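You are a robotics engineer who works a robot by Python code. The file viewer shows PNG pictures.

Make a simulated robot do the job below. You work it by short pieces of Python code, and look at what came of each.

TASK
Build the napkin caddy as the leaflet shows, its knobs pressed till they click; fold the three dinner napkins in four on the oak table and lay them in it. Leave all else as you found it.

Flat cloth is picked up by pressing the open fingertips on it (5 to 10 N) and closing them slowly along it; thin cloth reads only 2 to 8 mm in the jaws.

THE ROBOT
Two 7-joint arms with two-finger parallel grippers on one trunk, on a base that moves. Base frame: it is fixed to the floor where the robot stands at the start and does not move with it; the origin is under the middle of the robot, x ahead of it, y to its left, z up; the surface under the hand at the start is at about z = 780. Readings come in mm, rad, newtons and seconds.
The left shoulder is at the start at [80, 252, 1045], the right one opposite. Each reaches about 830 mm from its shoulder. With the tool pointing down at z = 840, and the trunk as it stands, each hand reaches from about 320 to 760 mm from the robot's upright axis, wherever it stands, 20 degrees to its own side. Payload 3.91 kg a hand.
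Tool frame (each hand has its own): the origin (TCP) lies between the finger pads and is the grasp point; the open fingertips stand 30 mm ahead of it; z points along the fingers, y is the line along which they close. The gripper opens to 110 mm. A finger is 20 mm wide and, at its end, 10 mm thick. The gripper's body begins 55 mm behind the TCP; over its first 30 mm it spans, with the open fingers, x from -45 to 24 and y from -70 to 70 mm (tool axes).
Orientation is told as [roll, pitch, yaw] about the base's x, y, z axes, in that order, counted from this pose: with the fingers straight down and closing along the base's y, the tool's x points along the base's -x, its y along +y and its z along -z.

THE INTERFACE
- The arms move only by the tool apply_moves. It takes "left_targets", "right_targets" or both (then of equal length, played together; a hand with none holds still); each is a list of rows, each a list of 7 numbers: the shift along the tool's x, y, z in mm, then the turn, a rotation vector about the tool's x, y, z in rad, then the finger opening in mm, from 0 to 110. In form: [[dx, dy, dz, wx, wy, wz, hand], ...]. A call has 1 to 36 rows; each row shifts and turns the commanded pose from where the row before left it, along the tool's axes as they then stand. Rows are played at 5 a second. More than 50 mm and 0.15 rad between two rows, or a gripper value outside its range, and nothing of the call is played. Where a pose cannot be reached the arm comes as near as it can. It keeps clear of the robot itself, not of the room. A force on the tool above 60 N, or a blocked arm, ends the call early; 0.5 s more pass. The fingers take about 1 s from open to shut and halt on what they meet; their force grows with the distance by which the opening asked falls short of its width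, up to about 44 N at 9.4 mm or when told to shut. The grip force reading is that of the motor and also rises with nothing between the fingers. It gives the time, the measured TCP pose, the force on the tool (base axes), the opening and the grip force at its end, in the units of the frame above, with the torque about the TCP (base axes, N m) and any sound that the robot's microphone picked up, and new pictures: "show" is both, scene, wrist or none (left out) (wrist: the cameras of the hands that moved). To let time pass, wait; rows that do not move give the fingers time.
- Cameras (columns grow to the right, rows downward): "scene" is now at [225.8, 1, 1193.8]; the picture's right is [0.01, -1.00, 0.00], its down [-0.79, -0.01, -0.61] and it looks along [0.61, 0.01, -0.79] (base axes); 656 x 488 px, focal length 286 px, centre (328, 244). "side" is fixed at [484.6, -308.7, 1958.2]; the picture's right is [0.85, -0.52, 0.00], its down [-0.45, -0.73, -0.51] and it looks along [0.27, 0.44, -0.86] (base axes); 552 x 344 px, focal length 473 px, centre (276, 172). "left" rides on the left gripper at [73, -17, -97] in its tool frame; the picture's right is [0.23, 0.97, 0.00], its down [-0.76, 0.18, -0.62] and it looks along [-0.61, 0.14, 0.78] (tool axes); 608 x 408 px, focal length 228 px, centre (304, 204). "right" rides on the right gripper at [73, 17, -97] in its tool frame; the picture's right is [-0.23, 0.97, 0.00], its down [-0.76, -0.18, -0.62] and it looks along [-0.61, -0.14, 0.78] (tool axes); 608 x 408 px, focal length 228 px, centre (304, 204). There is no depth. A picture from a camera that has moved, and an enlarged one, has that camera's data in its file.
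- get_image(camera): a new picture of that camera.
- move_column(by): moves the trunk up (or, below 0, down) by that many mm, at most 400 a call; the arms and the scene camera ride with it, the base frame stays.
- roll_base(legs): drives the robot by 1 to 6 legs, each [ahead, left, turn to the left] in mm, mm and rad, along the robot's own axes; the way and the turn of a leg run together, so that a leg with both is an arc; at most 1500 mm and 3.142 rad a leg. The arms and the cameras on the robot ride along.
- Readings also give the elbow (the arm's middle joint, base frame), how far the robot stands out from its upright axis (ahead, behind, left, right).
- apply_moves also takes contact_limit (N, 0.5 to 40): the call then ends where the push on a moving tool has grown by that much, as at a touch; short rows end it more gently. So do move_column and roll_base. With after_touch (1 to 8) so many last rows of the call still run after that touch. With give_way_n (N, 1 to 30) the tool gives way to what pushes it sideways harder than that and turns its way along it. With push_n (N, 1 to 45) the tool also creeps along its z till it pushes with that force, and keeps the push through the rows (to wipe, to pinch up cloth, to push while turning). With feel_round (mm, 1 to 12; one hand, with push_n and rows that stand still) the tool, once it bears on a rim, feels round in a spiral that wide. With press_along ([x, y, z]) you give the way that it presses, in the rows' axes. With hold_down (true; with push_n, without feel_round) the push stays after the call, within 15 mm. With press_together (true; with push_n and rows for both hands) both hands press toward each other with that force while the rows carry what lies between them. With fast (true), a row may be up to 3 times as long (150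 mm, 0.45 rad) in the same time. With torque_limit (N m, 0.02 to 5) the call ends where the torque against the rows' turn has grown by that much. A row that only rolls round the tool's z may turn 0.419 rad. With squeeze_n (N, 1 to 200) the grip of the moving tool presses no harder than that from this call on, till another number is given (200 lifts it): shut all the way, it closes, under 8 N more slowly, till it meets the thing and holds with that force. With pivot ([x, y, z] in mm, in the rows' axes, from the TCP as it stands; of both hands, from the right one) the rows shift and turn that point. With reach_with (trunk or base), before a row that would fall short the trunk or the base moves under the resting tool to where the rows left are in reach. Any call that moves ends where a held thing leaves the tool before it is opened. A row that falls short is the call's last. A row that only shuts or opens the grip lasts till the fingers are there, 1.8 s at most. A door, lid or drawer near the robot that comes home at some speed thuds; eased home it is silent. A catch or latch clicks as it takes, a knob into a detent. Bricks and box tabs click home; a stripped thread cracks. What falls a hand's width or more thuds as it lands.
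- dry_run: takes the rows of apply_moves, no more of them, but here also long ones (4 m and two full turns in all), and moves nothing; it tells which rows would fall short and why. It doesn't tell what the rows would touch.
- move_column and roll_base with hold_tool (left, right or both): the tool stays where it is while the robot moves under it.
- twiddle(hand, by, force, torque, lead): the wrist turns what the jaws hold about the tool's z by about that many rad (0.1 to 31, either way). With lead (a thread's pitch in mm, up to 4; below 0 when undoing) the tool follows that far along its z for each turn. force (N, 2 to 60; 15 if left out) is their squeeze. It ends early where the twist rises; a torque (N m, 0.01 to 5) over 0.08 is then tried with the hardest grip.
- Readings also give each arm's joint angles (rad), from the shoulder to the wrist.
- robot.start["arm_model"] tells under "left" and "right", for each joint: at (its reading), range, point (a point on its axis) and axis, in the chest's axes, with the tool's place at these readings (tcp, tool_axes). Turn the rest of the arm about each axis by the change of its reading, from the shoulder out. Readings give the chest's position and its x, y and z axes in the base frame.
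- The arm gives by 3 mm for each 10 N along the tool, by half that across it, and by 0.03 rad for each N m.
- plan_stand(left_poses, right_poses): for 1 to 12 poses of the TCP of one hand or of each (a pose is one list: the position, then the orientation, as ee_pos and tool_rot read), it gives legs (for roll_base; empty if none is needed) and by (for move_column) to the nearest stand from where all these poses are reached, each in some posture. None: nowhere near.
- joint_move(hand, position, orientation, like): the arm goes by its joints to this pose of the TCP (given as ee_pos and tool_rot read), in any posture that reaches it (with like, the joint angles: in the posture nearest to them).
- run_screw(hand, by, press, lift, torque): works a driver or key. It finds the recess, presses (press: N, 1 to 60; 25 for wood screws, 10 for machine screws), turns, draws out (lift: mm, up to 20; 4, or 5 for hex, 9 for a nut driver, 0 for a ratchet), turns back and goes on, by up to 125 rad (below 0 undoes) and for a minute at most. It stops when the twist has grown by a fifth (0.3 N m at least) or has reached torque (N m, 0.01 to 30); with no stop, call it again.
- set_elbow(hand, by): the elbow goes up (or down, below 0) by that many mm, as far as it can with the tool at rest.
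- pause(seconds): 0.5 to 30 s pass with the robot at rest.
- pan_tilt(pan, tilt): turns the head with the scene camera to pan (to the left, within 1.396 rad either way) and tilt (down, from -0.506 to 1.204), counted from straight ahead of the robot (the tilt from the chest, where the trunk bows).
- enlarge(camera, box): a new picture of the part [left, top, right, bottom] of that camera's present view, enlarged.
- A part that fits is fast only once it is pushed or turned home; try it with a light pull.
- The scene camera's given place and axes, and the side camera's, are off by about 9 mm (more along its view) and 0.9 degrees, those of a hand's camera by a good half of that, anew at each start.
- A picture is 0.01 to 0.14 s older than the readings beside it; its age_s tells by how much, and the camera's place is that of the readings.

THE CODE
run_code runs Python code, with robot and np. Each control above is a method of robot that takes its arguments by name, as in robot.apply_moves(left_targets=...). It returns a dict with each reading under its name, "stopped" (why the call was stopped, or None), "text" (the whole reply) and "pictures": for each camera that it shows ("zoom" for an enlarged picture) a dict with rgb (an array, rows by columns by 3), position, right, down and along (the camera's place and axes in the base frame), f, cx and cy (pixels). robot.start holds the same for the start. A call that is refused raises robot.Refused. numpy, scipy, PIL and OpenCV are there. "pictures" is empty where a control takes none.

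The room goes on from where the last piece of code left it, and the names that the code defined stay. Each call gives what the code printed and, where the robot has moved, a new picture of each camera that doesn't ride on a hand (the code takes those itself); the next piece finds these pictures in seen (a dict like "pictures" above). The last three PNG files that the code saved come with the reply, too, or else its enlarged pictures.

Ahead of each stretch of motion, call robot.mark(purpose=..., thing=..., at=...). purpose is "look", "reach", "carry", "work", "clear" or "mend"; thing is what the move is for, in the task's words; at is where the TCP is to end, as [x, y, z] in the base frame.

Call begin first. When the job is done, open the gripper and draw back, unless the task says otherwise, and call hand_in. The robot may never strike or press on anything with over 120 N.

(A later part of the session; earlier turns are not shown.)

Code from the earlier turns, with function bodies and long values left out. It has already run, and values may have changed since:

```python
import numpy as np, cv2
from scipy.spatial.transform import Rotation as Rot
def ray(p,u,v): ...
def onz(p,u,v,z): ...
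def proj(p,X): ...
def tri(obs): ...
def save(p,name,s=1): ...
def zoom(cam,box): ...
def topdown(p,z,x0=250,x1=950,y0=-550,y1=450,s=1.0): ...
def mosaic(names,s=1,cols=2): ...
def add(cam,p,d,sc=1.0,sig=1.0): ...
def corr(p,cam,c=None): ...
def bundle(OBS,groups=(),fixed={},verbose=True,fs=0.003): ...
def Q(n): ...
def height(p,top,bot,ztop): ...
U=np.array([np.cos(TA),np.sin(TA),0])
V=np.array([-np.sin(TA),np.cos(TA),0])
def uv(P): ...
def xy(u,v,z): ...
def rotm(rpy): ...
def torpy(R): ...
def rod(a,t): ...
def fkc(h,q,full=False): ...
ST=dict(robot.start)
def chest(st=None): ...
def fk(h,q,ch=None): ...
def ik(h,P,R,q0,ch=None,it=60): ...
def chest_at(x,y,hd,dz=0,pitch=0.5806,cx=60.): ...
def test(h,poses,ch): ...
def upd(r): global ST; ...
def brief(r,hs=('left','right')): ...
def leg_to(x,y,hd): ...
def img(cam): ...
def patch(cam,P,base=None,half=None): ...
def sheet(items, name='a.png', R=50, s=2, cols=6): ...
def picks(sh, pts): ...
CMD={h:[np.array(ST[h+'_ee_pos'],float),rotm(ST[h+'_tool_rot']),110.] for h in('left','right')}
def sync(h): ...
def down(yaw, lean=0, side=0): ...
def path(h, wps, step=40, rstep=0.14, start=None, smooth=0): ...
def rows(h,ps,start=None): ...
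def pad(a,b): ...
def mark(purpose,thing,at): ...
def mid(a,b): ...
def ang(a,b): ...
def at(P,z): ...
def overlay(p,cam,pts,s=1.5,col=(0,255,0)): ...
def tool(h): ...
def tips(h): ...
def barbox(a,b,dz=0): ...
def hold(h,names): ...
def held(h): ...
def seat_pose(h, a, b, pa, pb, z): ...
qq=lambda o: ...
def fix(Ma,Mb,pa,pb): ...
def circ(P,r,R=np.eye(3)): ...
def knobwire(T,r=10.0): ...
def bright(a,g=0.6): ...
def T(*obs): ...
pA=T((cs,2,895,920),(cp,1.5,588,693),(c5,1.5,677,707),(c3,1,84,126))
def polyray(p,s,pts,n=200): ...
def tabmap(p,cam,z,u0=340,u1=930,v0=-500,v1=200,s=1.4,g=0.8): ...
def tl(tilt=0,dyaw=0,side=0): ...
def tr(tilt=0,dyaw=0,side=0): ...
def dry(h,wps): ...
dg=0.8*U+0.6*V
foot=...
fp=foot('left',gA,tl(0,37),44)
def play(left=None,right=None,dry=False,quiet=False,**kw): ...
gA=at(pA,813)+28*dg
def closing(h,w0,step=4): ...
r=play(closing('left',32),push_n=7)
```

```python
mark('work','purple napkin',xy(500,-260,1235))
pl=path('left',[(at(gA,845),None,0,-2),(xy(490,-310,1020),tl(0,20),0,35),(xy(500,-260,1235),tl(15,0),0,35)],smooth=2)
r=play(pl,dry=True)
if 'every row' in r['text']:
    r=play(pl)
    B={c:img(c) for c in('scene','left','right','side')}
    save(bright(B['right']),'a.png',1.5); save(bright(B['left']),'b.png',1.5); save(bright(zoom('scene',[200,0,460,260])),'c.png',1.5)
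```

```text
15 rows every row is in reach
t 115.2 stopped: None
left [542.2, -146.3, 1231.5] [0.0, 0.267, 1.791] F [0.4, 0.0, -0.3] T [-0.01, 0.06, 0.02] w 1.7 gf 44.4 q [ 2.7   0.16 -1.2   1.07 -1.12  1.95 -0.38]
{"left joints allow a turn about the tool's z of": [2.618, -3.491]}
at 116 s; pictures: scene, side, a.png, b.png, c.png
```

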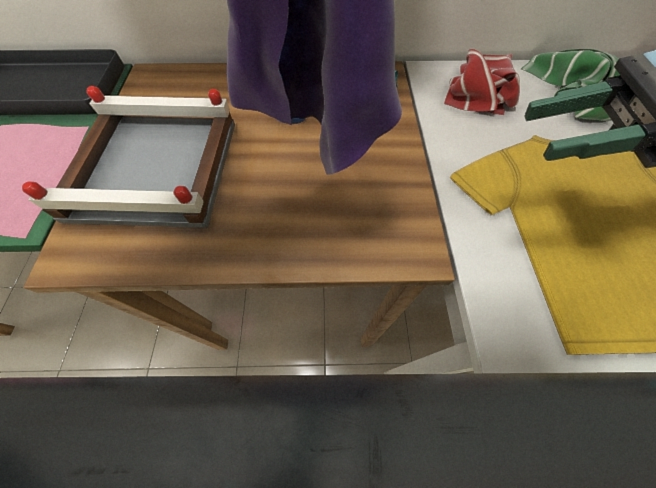

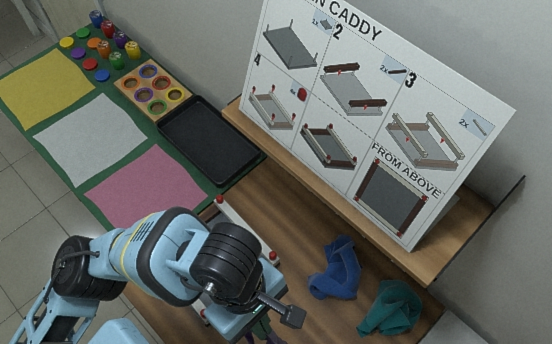

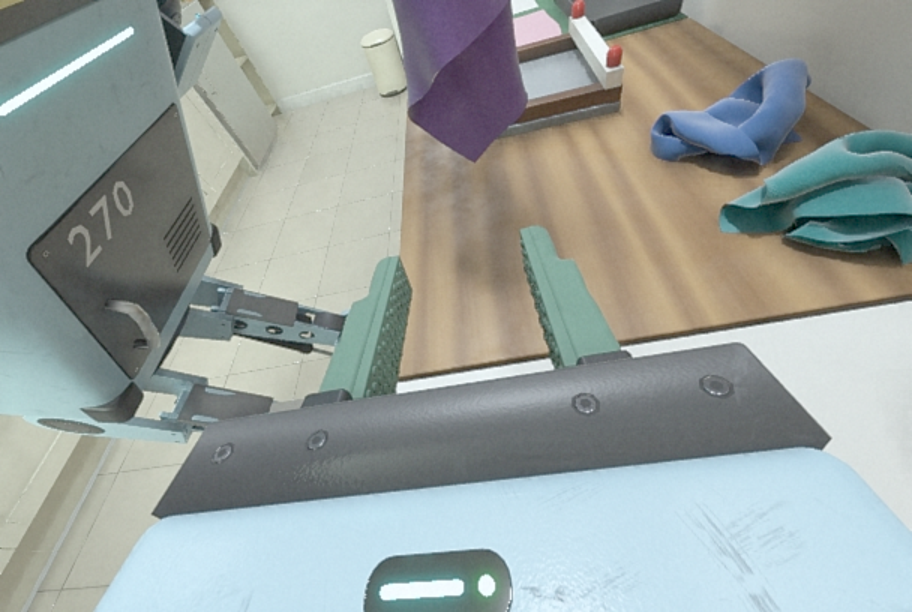

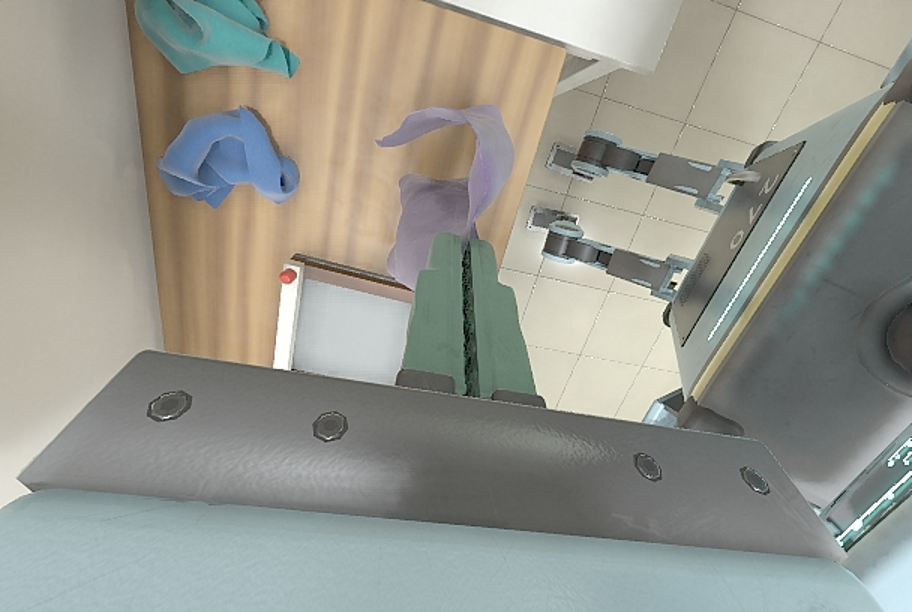

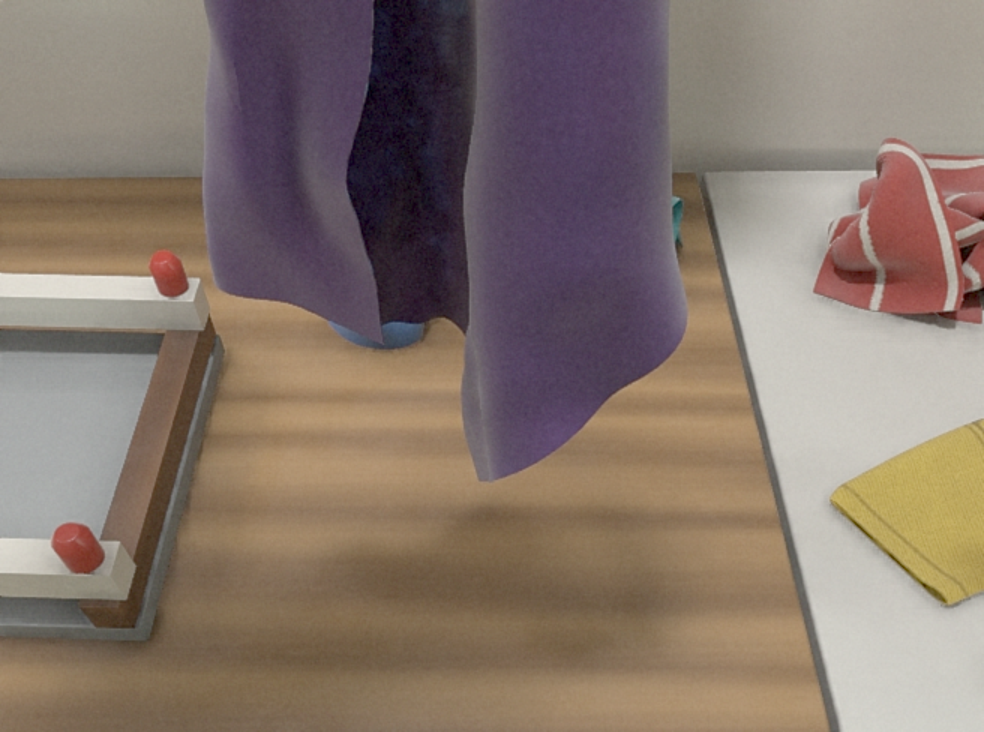

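```python
z1=zoom('right',[235,0,385,120]); z2=zoom('left',[230,55,370,205]); z3=zoom('scene',[215,0,425,190])
save(bright(z1,0.5),'a.png',1.5); save(bright(z2,0.8),'b.png',1.5); save(bright(z3,0.5),'c.png',1.5)
```

```text
at 119 s; pictures: a.png, b.png, c.png
```

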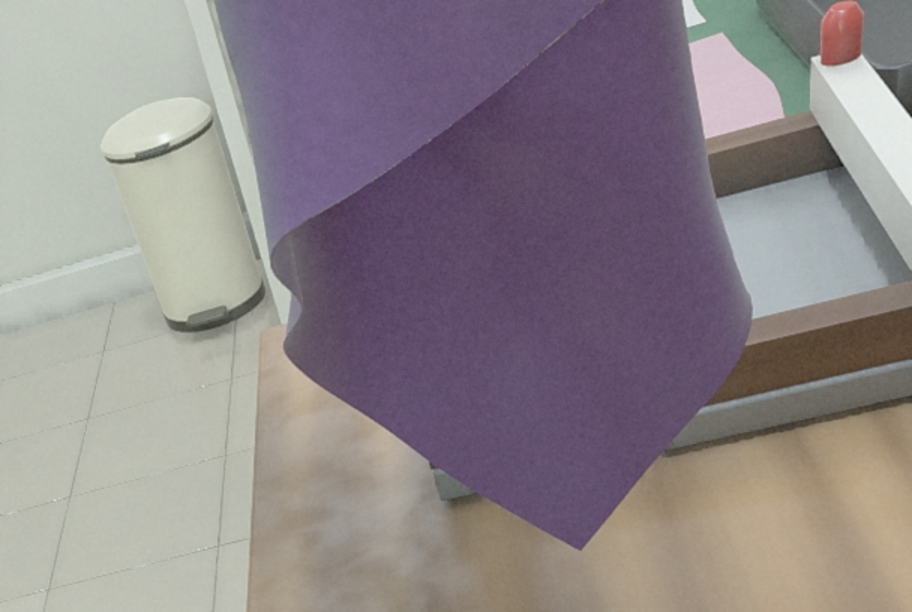

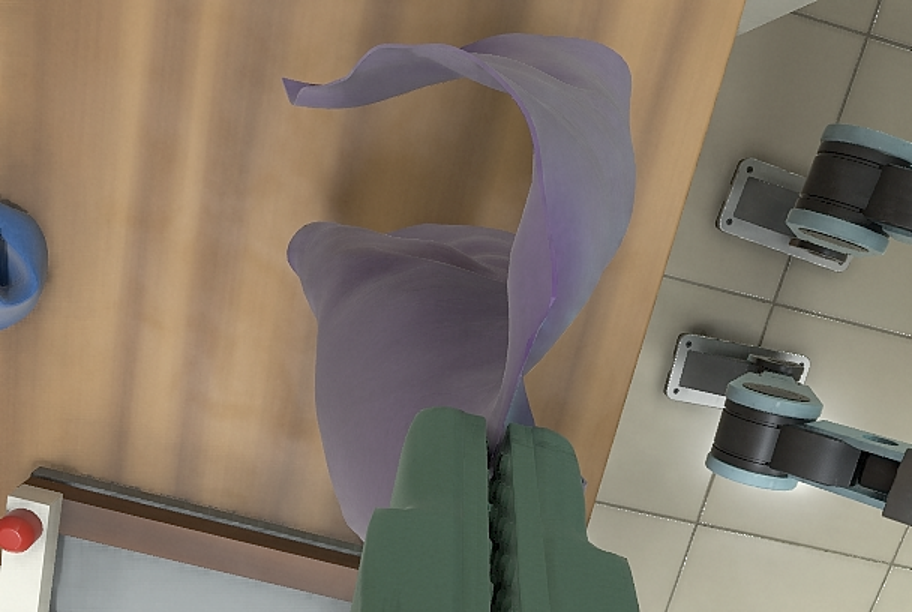

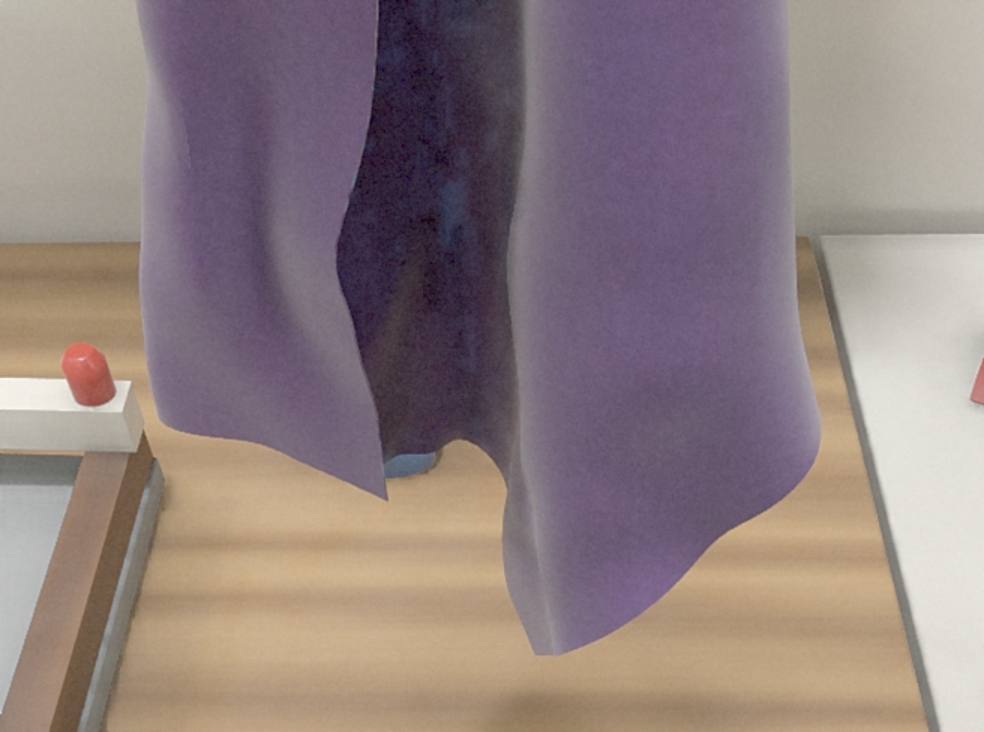

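```python
c1,c2,c3=corr(z1,'right'),corr(z2,'left'),corr(z3,'scene')
P,R=tool('left'); Gp=P+R@[0,0,25]; print('grip',uv(Gp))
pD=T((c3,1.5,387,499),(c2,1.5,585,482)); print(np.linalg.norm(pD-Gp))
for z in(1020,990,960,930):
    X=onz(c2,282/1.5,78/1.5,z); print(uv(X).round(),np.linalg.norm(X-Gp).round(),proj(c1,X)*1.5,proj(corr(B['side'],'side'),X))
for v in(-240,-270,-300):
    o,d=ray(c1,581/1.5,549/1.5); X=o+d*((v-o@V)/(d@V)); print('C',uv(X).round(),np.linalg.norm(X-Gp).round(),proj(c2,X)*1.5,proj(c3,X)*1.5)
save(bright(zoom('side',[215,270,335,344])),'a.png',1.5)
```

```text
grip [ 499.316 -263.736 1207.386]
[ 433.4 -235.1 1000.3] [14.5 14.5]
219.21264706579666
[ 561. -324. 1020.] 206.0 [ 780.091 -224.61 ] [311.201 352.818]
[ 565. -327.  990.] 236.0 [801.108  -8.572] [312.721 354.97 ]
[ 569. -329.  960.] 265.0 [818.433 169.522] [314.157 357.002]
[ 573. -331.  930.] 295.0 [832.96 318.86] [315.515 358.924]
C [ 516. -240.  832.] 377.0 [388.018 324.713] [416.999 692.146]
C [ 514. -270.  850.] 358.0 [403.572 268.617] [490.714 663.706]
C [ 512. -300.  869.] 341.0 [421.15  205.216] [570.666 632.86 ]
at 122 s; pictures: a.png
```

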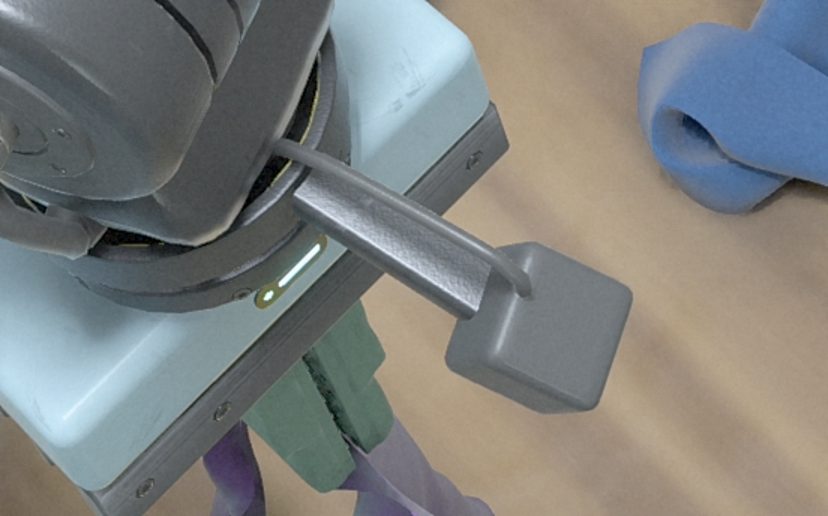

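```python
def rz(deg): return Rot.from_euler('z',np.radians(deg)).as_matrix()
Rl=CMD['left'][1]@rz(85)
pl=path('left',[(xy(520,-260,1195),Rl,0,-12)])
pr=path('right',[(xy(464,-450,955),tr(92),50,-8)])
r=play(pl,pr,dry=True)
if 'every row' in r['text']:
    mark('reach','purple napkin',xy(464,-450,955)); r=play(pl,pr)
    import time
    time.sleep(1.0)
    B={c:img(c) for c in('scene','left','right')}
    save(bright(B['right']),'a.png',1.5); save(bright(B['left']),'b.png',1.5); save(bright(B['scene']),'c.png',1.5)
```

```text
12 rows every row is in reach
t 126.8 stopped: None
left [562.3, -142.4, 1190.8] [-0.265, 0.02, 0.3] F [0.4, 0.1, -0.5] T [-0.04, 0.07, 0.01] w 1.7 gf 43.7 q [ 2.6   0.19 -1.21  1.14 -1.18  1.9  -1.88]
right [548.4, -342.1, 955.2] [3.034, 1.536, 1.675] F [-0.3, -0.5, -0.1] T [0.01, 0.01, -0.05] w 50.7 gf 0.1 q [ 1.42  1.13 -0.97  1.96 -0.28  0.85 -1.57]
{"left joints allow a turn about the tool's z of": [1.047, -5.061], "right joints allow a turn about the tool's z of": [5.236, -2.094]}
at 128 s; pictures: scene, side, a.png, b.png, c.png
```

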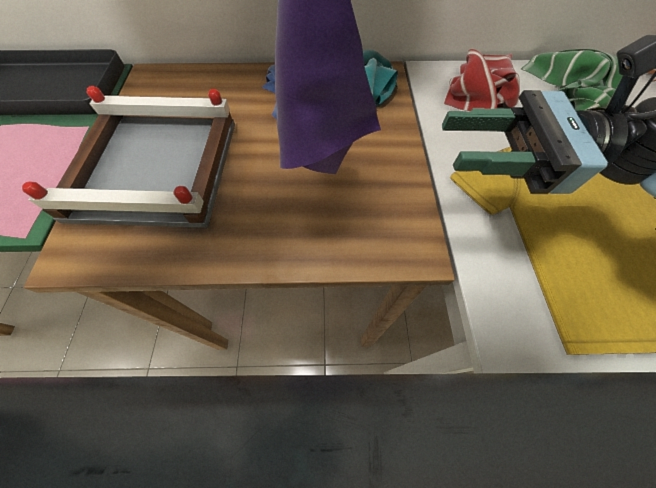

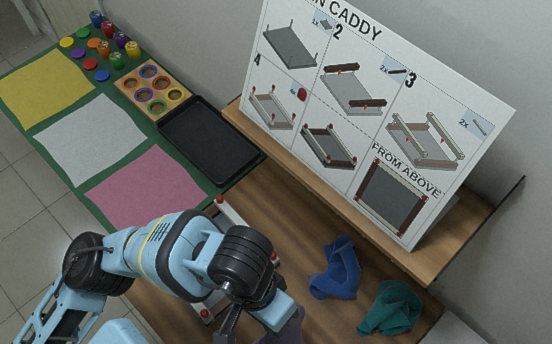

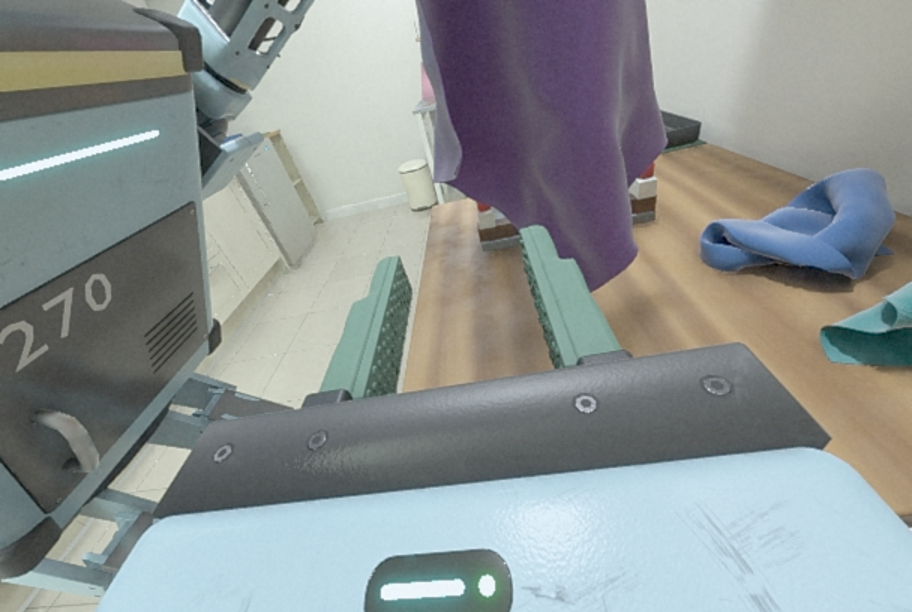

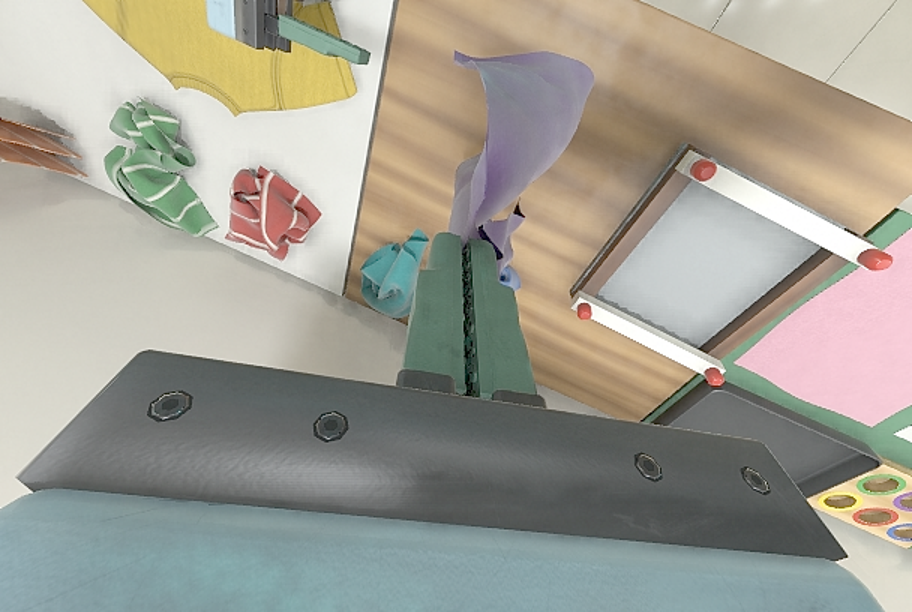

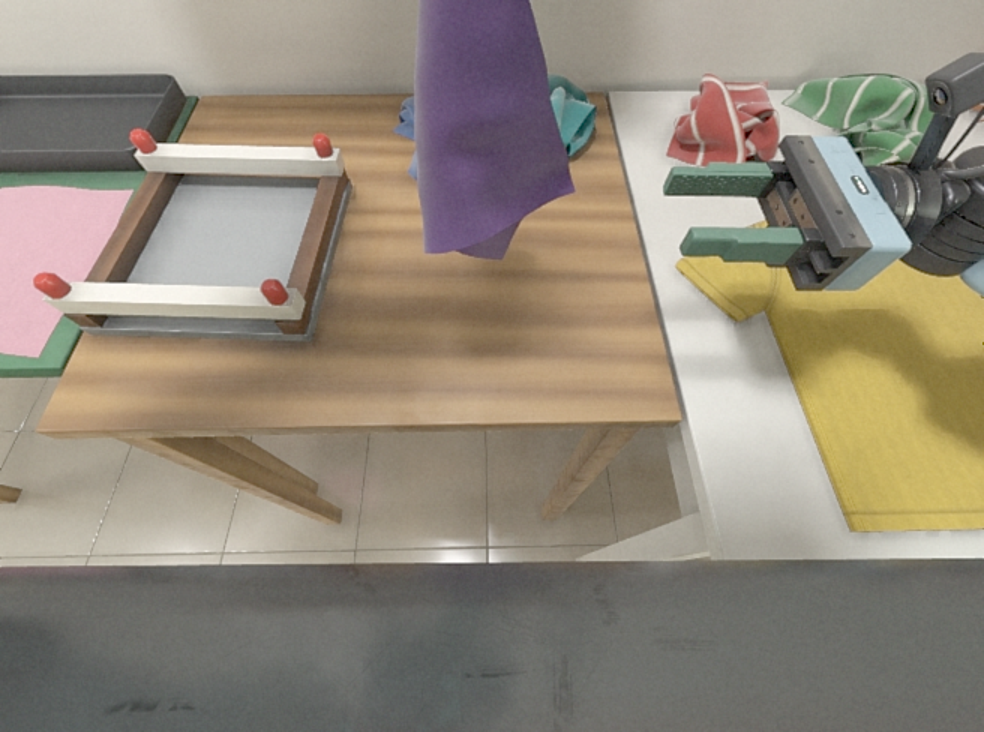

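```python
cS,cL,cR=[corr(B[c],c) for c in('scene','left','right')]
pB=T((cS,1.5,574,192),(cR,1.5,434,181),(cL,1.5,455,51))
P,R=tool('left'); Gp=P+R@[0,0,25]; print('grip',uv(Gp),np.linalg.norm(pB-Gp))
def onu(p,u_,v_,u0,s=1):
    o,d=ray(p,u_/s,v_/s); return o+d*((u0-o@U)/(d@U))
for px in((548,135),(535,30),(520,220),(480,240),(428,252)): print(uv(onu(cS,*px,pB@U,1.5)).round())
def seq(cam,P,n=4,dt=0.25):
    out=[]
    for k in range(n):
        out.append(patch(cam,P,B[cam],70)); time.sleep(dt)
    return out
zz=seq('right',pB,3)+seq('scene',pB,3)
save(np.vstack([np.hstack([cv2.resize(bright(z),(400,280)) for z in zz[i:i+3]]) for i in(0,3)]),'a.png')
```

```text
[ 461.2 -339.5  968.9] [4.  6.3 2.9]
grip [ 519.828 -264.123 1166.678] 219.64989338572917
[ 461. -314. 1015.]
[ 461. -302. 1069.]
[ 461. -302.  950.]
[ 461. -272.  930.]
[ 461. -231.  917.]
at 130 s; pictures: a.png
```

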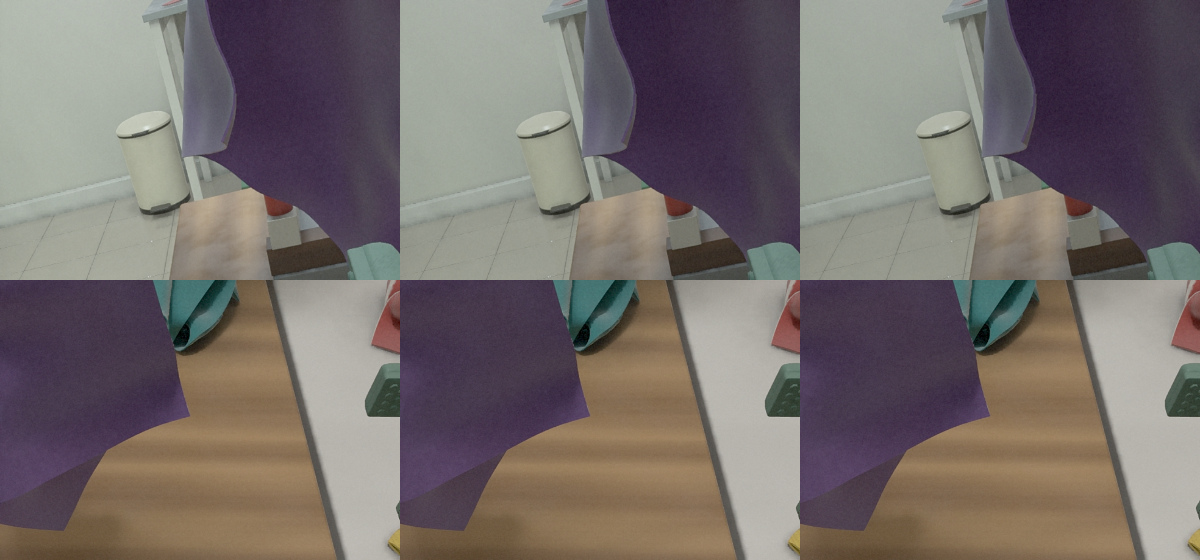

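```python
pB,e=tri([(corr(zz[2],'right'),227.5/400*608,150.5/280*408),(corr(zz[5],'scene'),189.5/400*656,136.5/280*488)]); print(uv(pB),e)
P,R=tool('right'); print('in tool',R.T@(pB-P))
# the right fingers sit at about (-4.7, 4.7) in this camera's reckoning
gB=pB+np.array([0,0,6])+2*V-R@[-3,3,0]; print(uv(gB))
mark('reach','purple napkin',gB)
r=play(right=path('right',[(gB-45*V,None,44,-2),(gB,None,44,-3)]))
save(bright(zoom('right',[225,95,385,215])),'a.png',1.5); save(bright(patch('scene',pB,B['scene'],70)),'b.png',1.5)
```

```text
[ 469.216 -337.045  963.476] [np.float64(0.247415249073137), np.float64(0.24741524907307616)]
in tool [  4.35    5.097 113.035]
[ 466.205 -335.147  972.463]
t 131.8 stopped: None
right [526.6, -228.7, 972.9] [3.128, 1.536, 1.77] F [-0.2, -0.1, 0.1] T [-0.01, 0.01, -0.05] w 43.5 gf 0.0 q [ 1.61  0.89 -1.15  2.02 -0.44  0.55 -1.39]
{"right joints allow a turn about the tool's z of": [5.585, -2.094]}
at 132 s; pictures: scene, side, a.png, b.png
```

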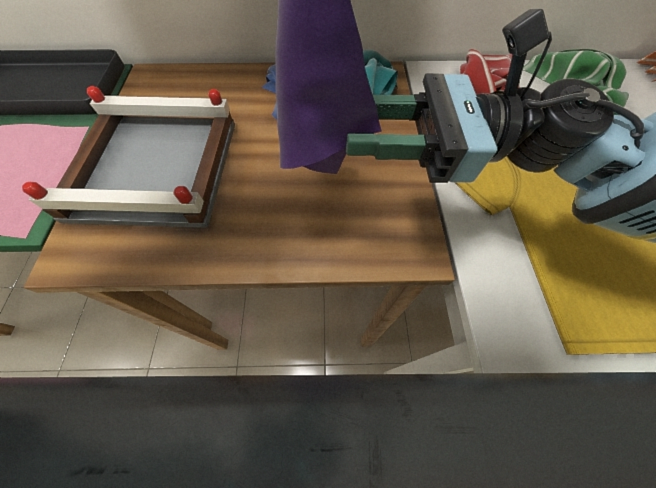

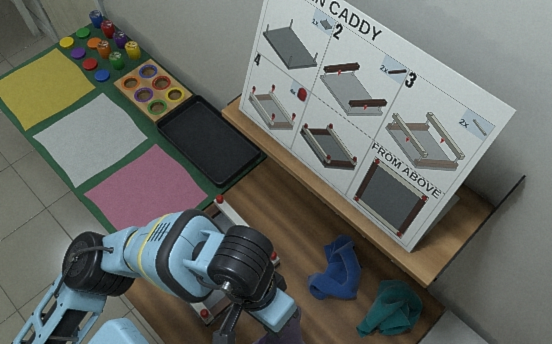

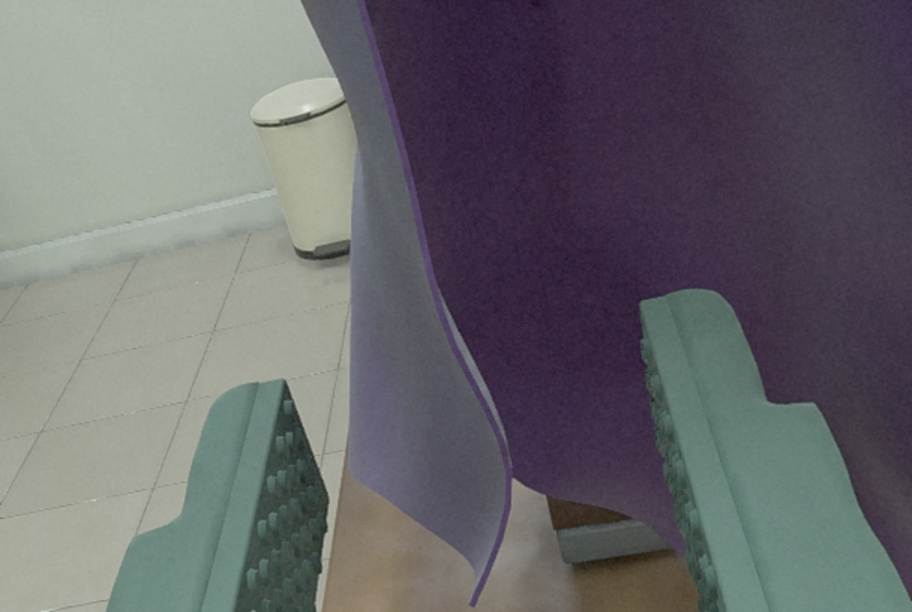

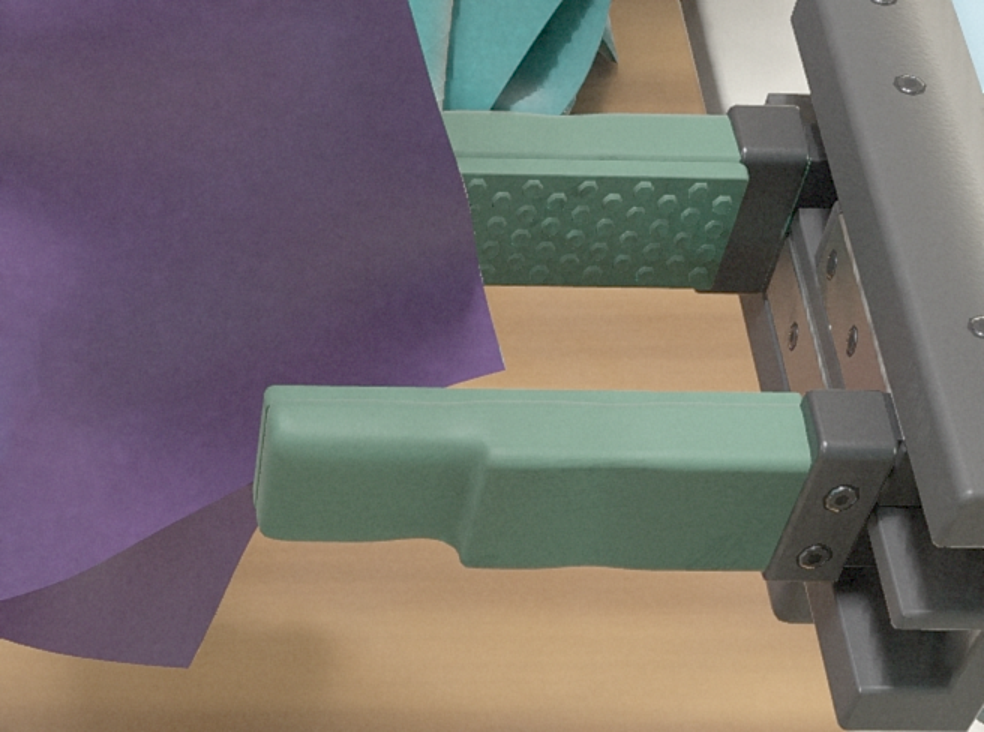

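```python
mark('work','purple napkin',gB)
r=play(right=path('right',[(None,None,0)]))
def tipof(h): P,R,g=CMD[h]; return P+30*R[:,2]
def tpath(h,wps,**kw):
    P,R,g=CMD[h]; ps=path(h,wps,start=[P+30*R[:,2],R,g],**kw)
    return [[p-30*R[:,2],R,g] for p,R,g in ps]
def seps(a,b): a,b=pad(a,b); return np.round([np.linalg.norm(x[0]+30*x[1][:,2]-y[0]-30*y[1][:,2]) for x,y in zip(a,b)])
print(uv(tipof('left')),uv(tipof('right')))
n=13
pl=tpath('left',[(xy(490,-195,1135),None if 0 else Rot.from_matrix(CMD['left'][1]).as_matrix()@Rot.from_rotvec(0.5*Rot.from_matrix(CMD['left'][1].T@tl(38)).as_rotvec()).as_matrix(),0,-7),(xy(470,-170,1095),tl(38),0,-7)],smooth=2)
pr=tpath('right',[(xy(468,-355,1020),tr(62),0,-7),(xy(470,-380,1095),tr(32),0,-7)],smooth=2)
print(seps(pl,pr))
r=play(pl,pr,dry=True)
if 'every row' in r['text'] and ST['right_grip_width']>0.3:
    mark('work','purple napkin',pl[-1][0]); r=play(pl,pr); time.sleep(1)
    B={c:img(c) for c in('scene','left','right')}
    save(bright(B['right']),'a.png',1.5); save(bright(B['left']),'b.png',1.5); save(bright(B['scene']),'c.png',1.5)
```

```text
t 132.9 stopped: None
right [526.7, -229.1, 972.8] [3.133, 1.536, 1.773] F [-0.5, -0.2, 0.3] T [-0.03, 0.01, -0.08] w 1.7 gf 44.0 q [ 1.61  0.9  -1.15  2.02 -0.44  0.55 -1.39]
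{'left_mean force': [0.55, -0.09, -0.43], 'right_mean force': [-0.44, -0.14, 0.35], "right joints allow a turn about the tool's z of": [5.585, -2.094]}
[ 520.    -267.765 1166.022] [ 466.205 -305.166  973.51 ]
[196. 190. 187. 187. 188. 191. 194. 194. 193. 193. 195. 199. 204. 210.]
14 rows every row is in reach
t 136.4 stopped: None
left [490.2, -47.1, 1114.4] [0.002, 0.672, 1.789] F [0.5, 0.2, -0.3] T [-0.07, 0.03, -0.07] w 2.0 gf 44.1 q [ 2.43  0.83 -1.26  1.83 -0.94  1.4  -0.41]
right [543.6, -287.9, 1120.5] [0.0, 0.559, -1.362] F [0.1, 0.2, -0.2] T [-0.01, 0.03, 0.0] w 1.7 gf 44.3 q [ 2.66  0.76 -1.52  1.76 -0.86  1.39 -0.48]
{"left joints allow a turn about the tool's z of": [2.793, -3.665], "right joints allow a turn about the tool's z of": [3.665, -2.793]}
at 138 s; pictures: scene, side, a.png, b.png, c.png
```

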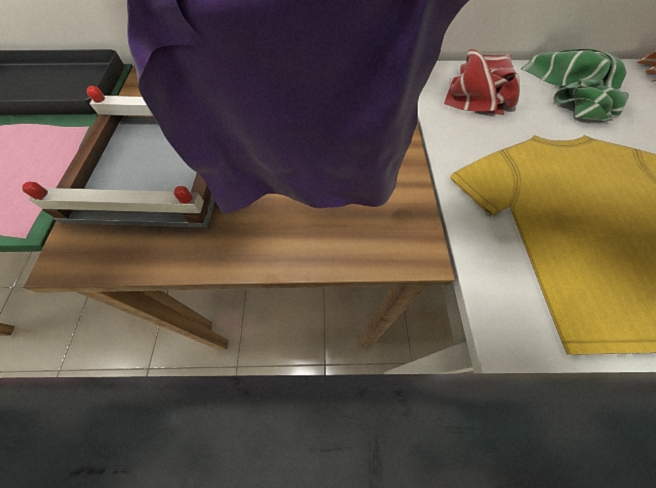

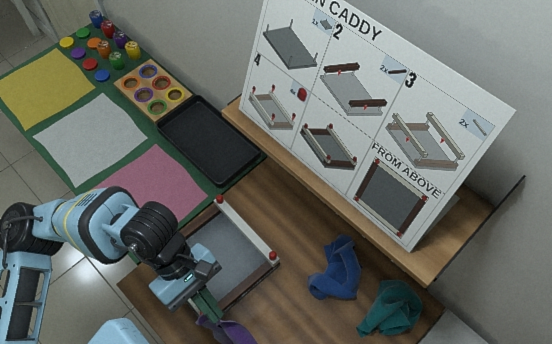

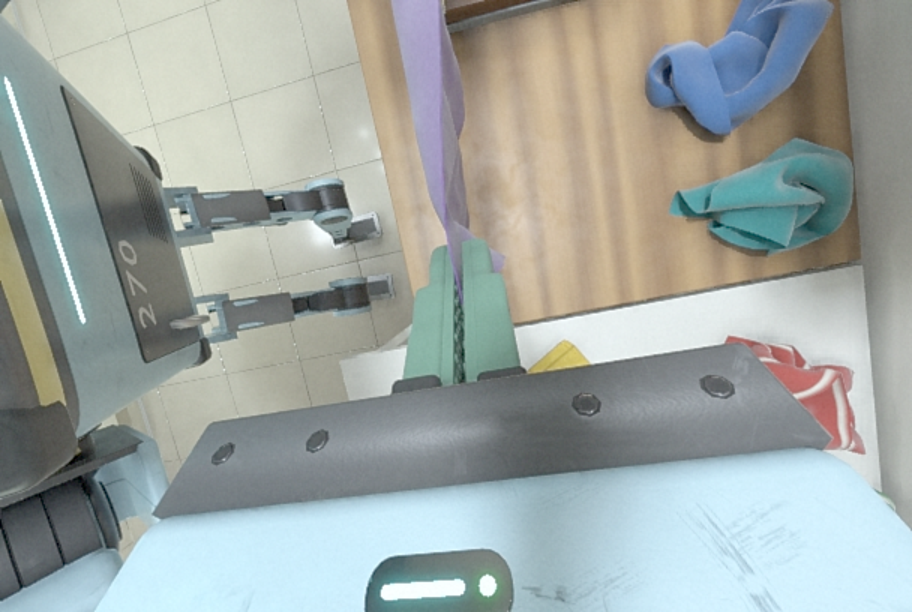

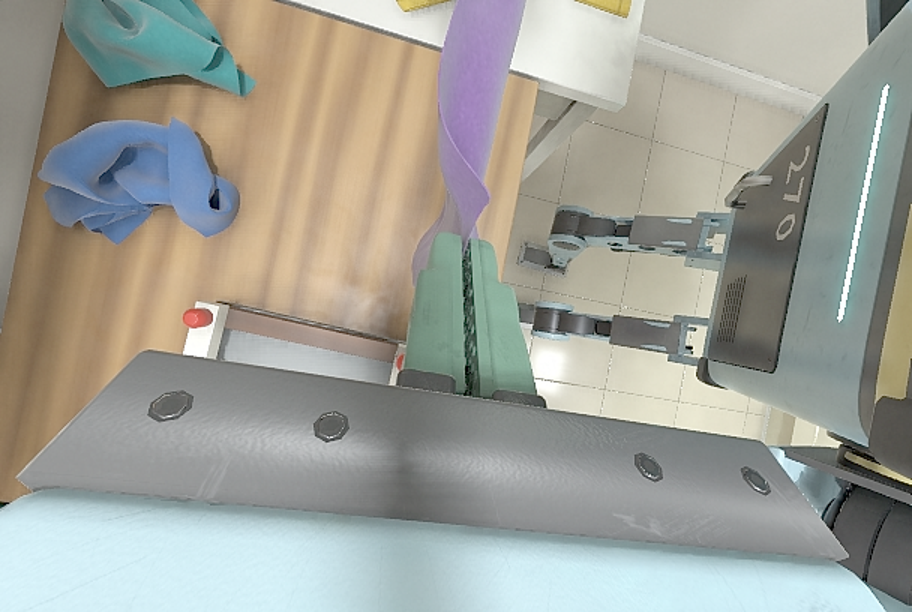

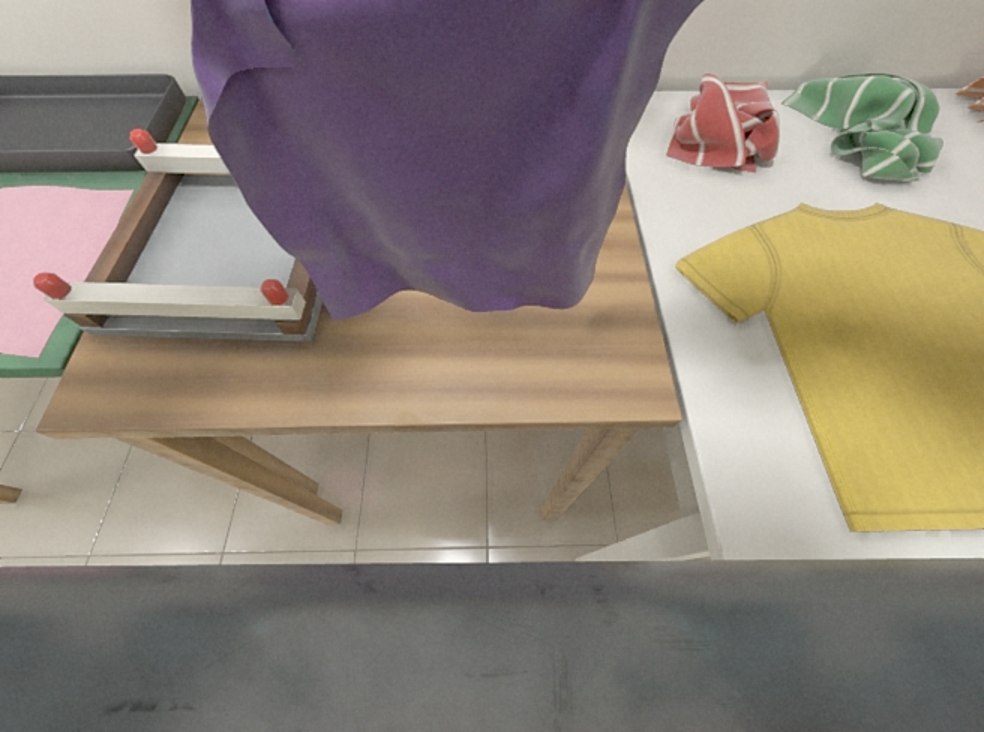

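```python
mark('look','purple napkin',ST['left_ee_pos'])
r=upd(robot.pan_tilt(pan=0.0,tilt=0.72))
B={c:img(c) for c in('scene','left','right')}
def umap(p,cam,u0,v0=-500,v1=-50,z0=770,z1=1200,s=2,g=0.6):
    p=corr(p,cam); zs_=np.arange(z1,z0,-1/s); vs=np.arange(v1,v0,-1/s); Zz,Bv=np.meshgrid(zs_,vs,indexing='ij')
    P=u0*U+Bv[...,None]*V+Zz[...,None]*np.array([0,0,1.]); q=proj(p,P).astype(np.float32)
    im=np.ascontiguousarray(bright(cv2.remap(p['rgb'],q[...,0]-0.5,q[...,1]-0.5,cv2.INTER_CUBIC),g))
    for z in range(int(np.ceil(z0/50)*50),int(z1),50):
        rr=int((z1-z)*s); cv2.putText(im,str(z),(2,rr+4),0,0.4,(255,255,0),1)
        for v in range(int(np.ceil(v0/50)*50),int(v1),50): cv2.circle(im,(int((v1-v)*s),rr),1,(255,255,0),-1)
    for v in range(int(np.ceil(v0/50)*50),int(v1),50): cv2.putText(im,str(v),(int((v1-v)*s)-14,12),0,0.4,(255,255,0),1)
    return im
save(umap(B['scene'],'scene',470),'a.png')
```

```text
at 139 s; pictures: scene, side, a.png
```

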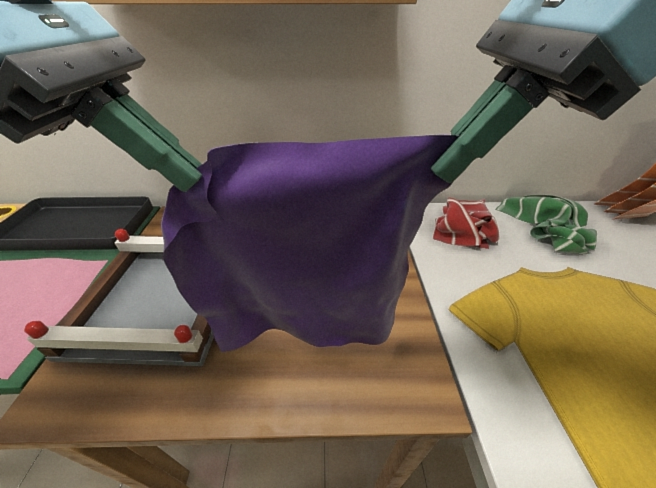

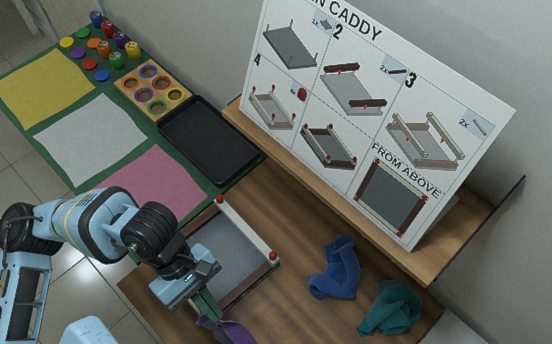

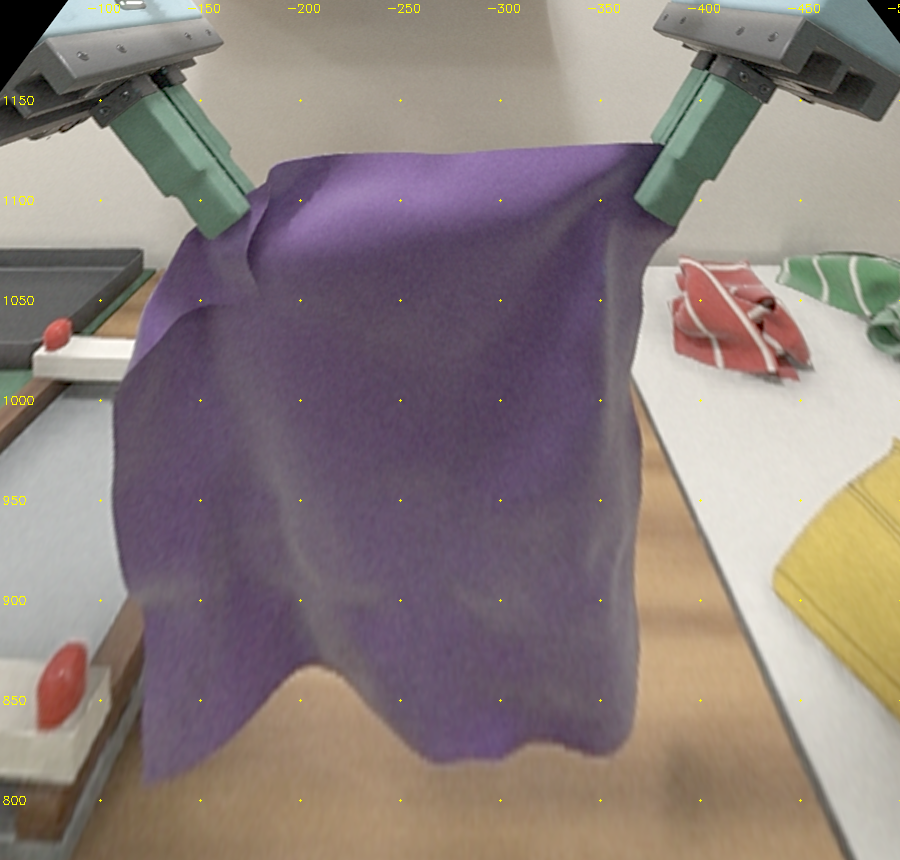

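```python
save(bright(zoom('scene',[140,125,290,265]),0.5),'a.png',1.5); save(bright(zoom('scene',[370,110,500,220]),0.5),'b.png',1.5); save(bright(zoom('left',[240,60,390,200])),'c.png',1.5)
```

```text
at 139 s; pictures: a.png, b.png, c.png
```

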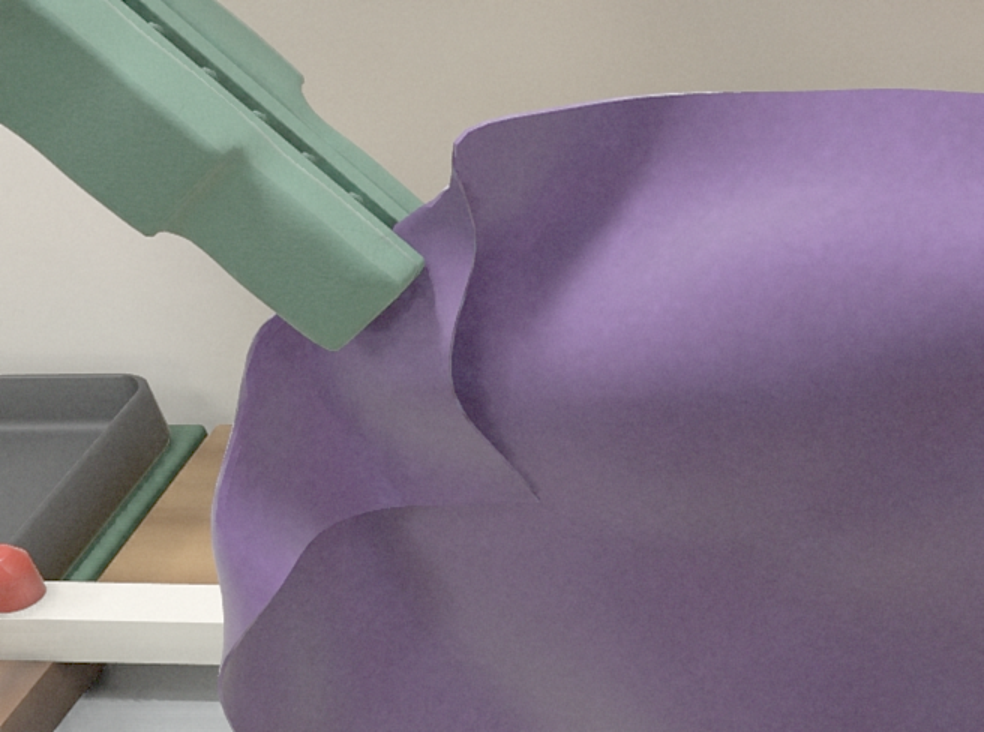

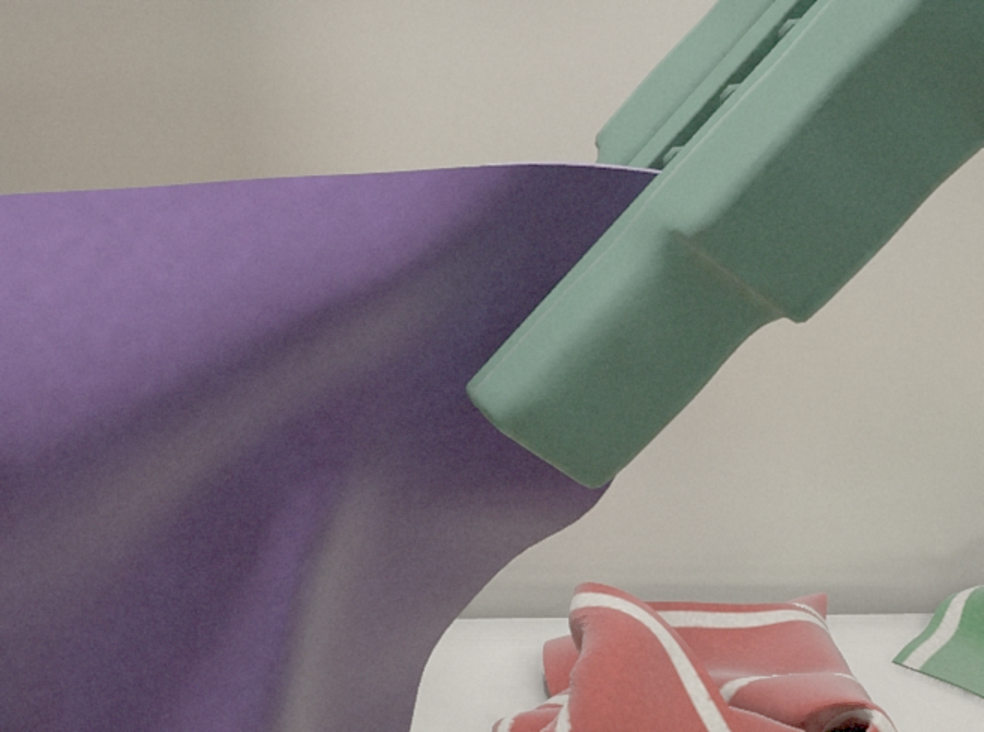

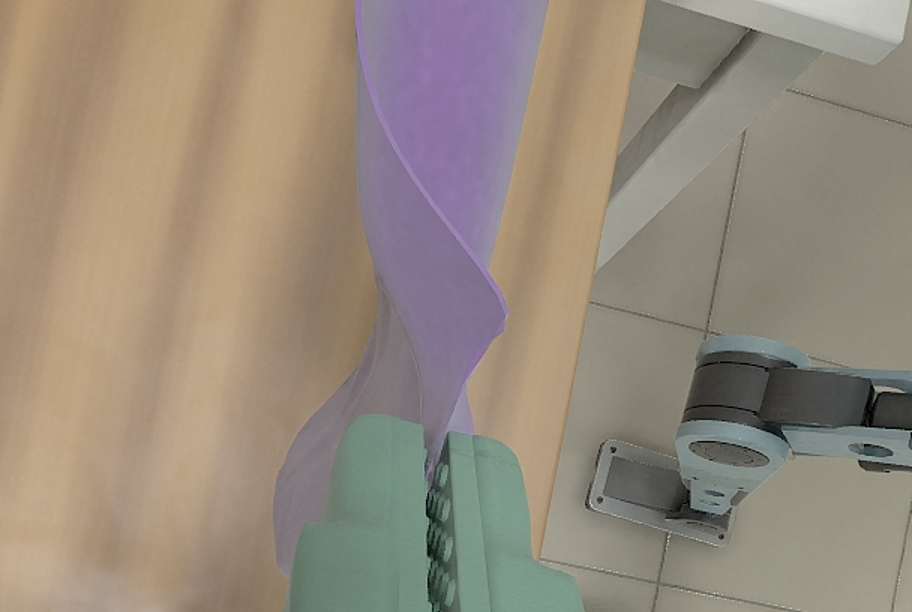

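```python
def ru(deg): return Rot.from_rotvec(V*np.radians(-deg)).as_matrix()   # >0: fingers point ahead (+u)
print(uv((ru(20)@tl(0))[:,2]))
vl,vr=-182,-410
prof=[(400,1100,3),(345,1070,2),(340,1020,2),(400,985,3),(520,905,6),(625,860,6)]
pl=tpath('left',[(xy(u,vl,z),tl(t),0,-n) for (u,z,n),t in zip(prof,(38,38,38,36,32,30))],smooth=2)
pr=tpath('right',[(xy(u,vr,z),tr(t),0,-n) for (u,z,n),t in zip(prof,(32,32,32,32,30,30))],smooth=2)
r=play(pl,pr,dry=True)
if 'every row' in r['text']:
    mark('work','purple napkin',pl[-1][0]); r=play(pl,pr)
    B={c:img(c) for c in('scene','left','right')}
    zs=zoom('scene',[200,250,500,460]); save(tabmap(zs,'scene',785,340,720,-480,-80,2.2,0.6),'a.png'); save(bright(zs),'b.png',1.5)
```

```text
[ 0.342  0.    -0.94 ]
22 rows every row is in reach
t 143.9 stopped: None
left [645.6, -33.8, 883.2] [0.0, 0.541, 1.786] F [1.1, -4.8, 0.1] T [-0.21, -0.05, -0.02] w 2.0 gf 43.7 q [ 2.09  0.56 -1.47  1.35 -1.24  1.25 -0.83]
right [699.7, -282.2, 886.2] [-0.001, 0.532, -1.362] F [-1.2, 5.0, -0.2] T [0.09, 0.03, 0.0] w 1.7 gf 44.8 q [ 2.16  0.61 -1.57  1.33 -1.14  1.24 -0.93]
{"left joints allow a turn about the tool's z of": [2.094, -4.363], "right joints allow a turn about the tool's z of": [4.363, -2.094]}
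at 144 s; pictures: scene, side, a.png, b.png
```

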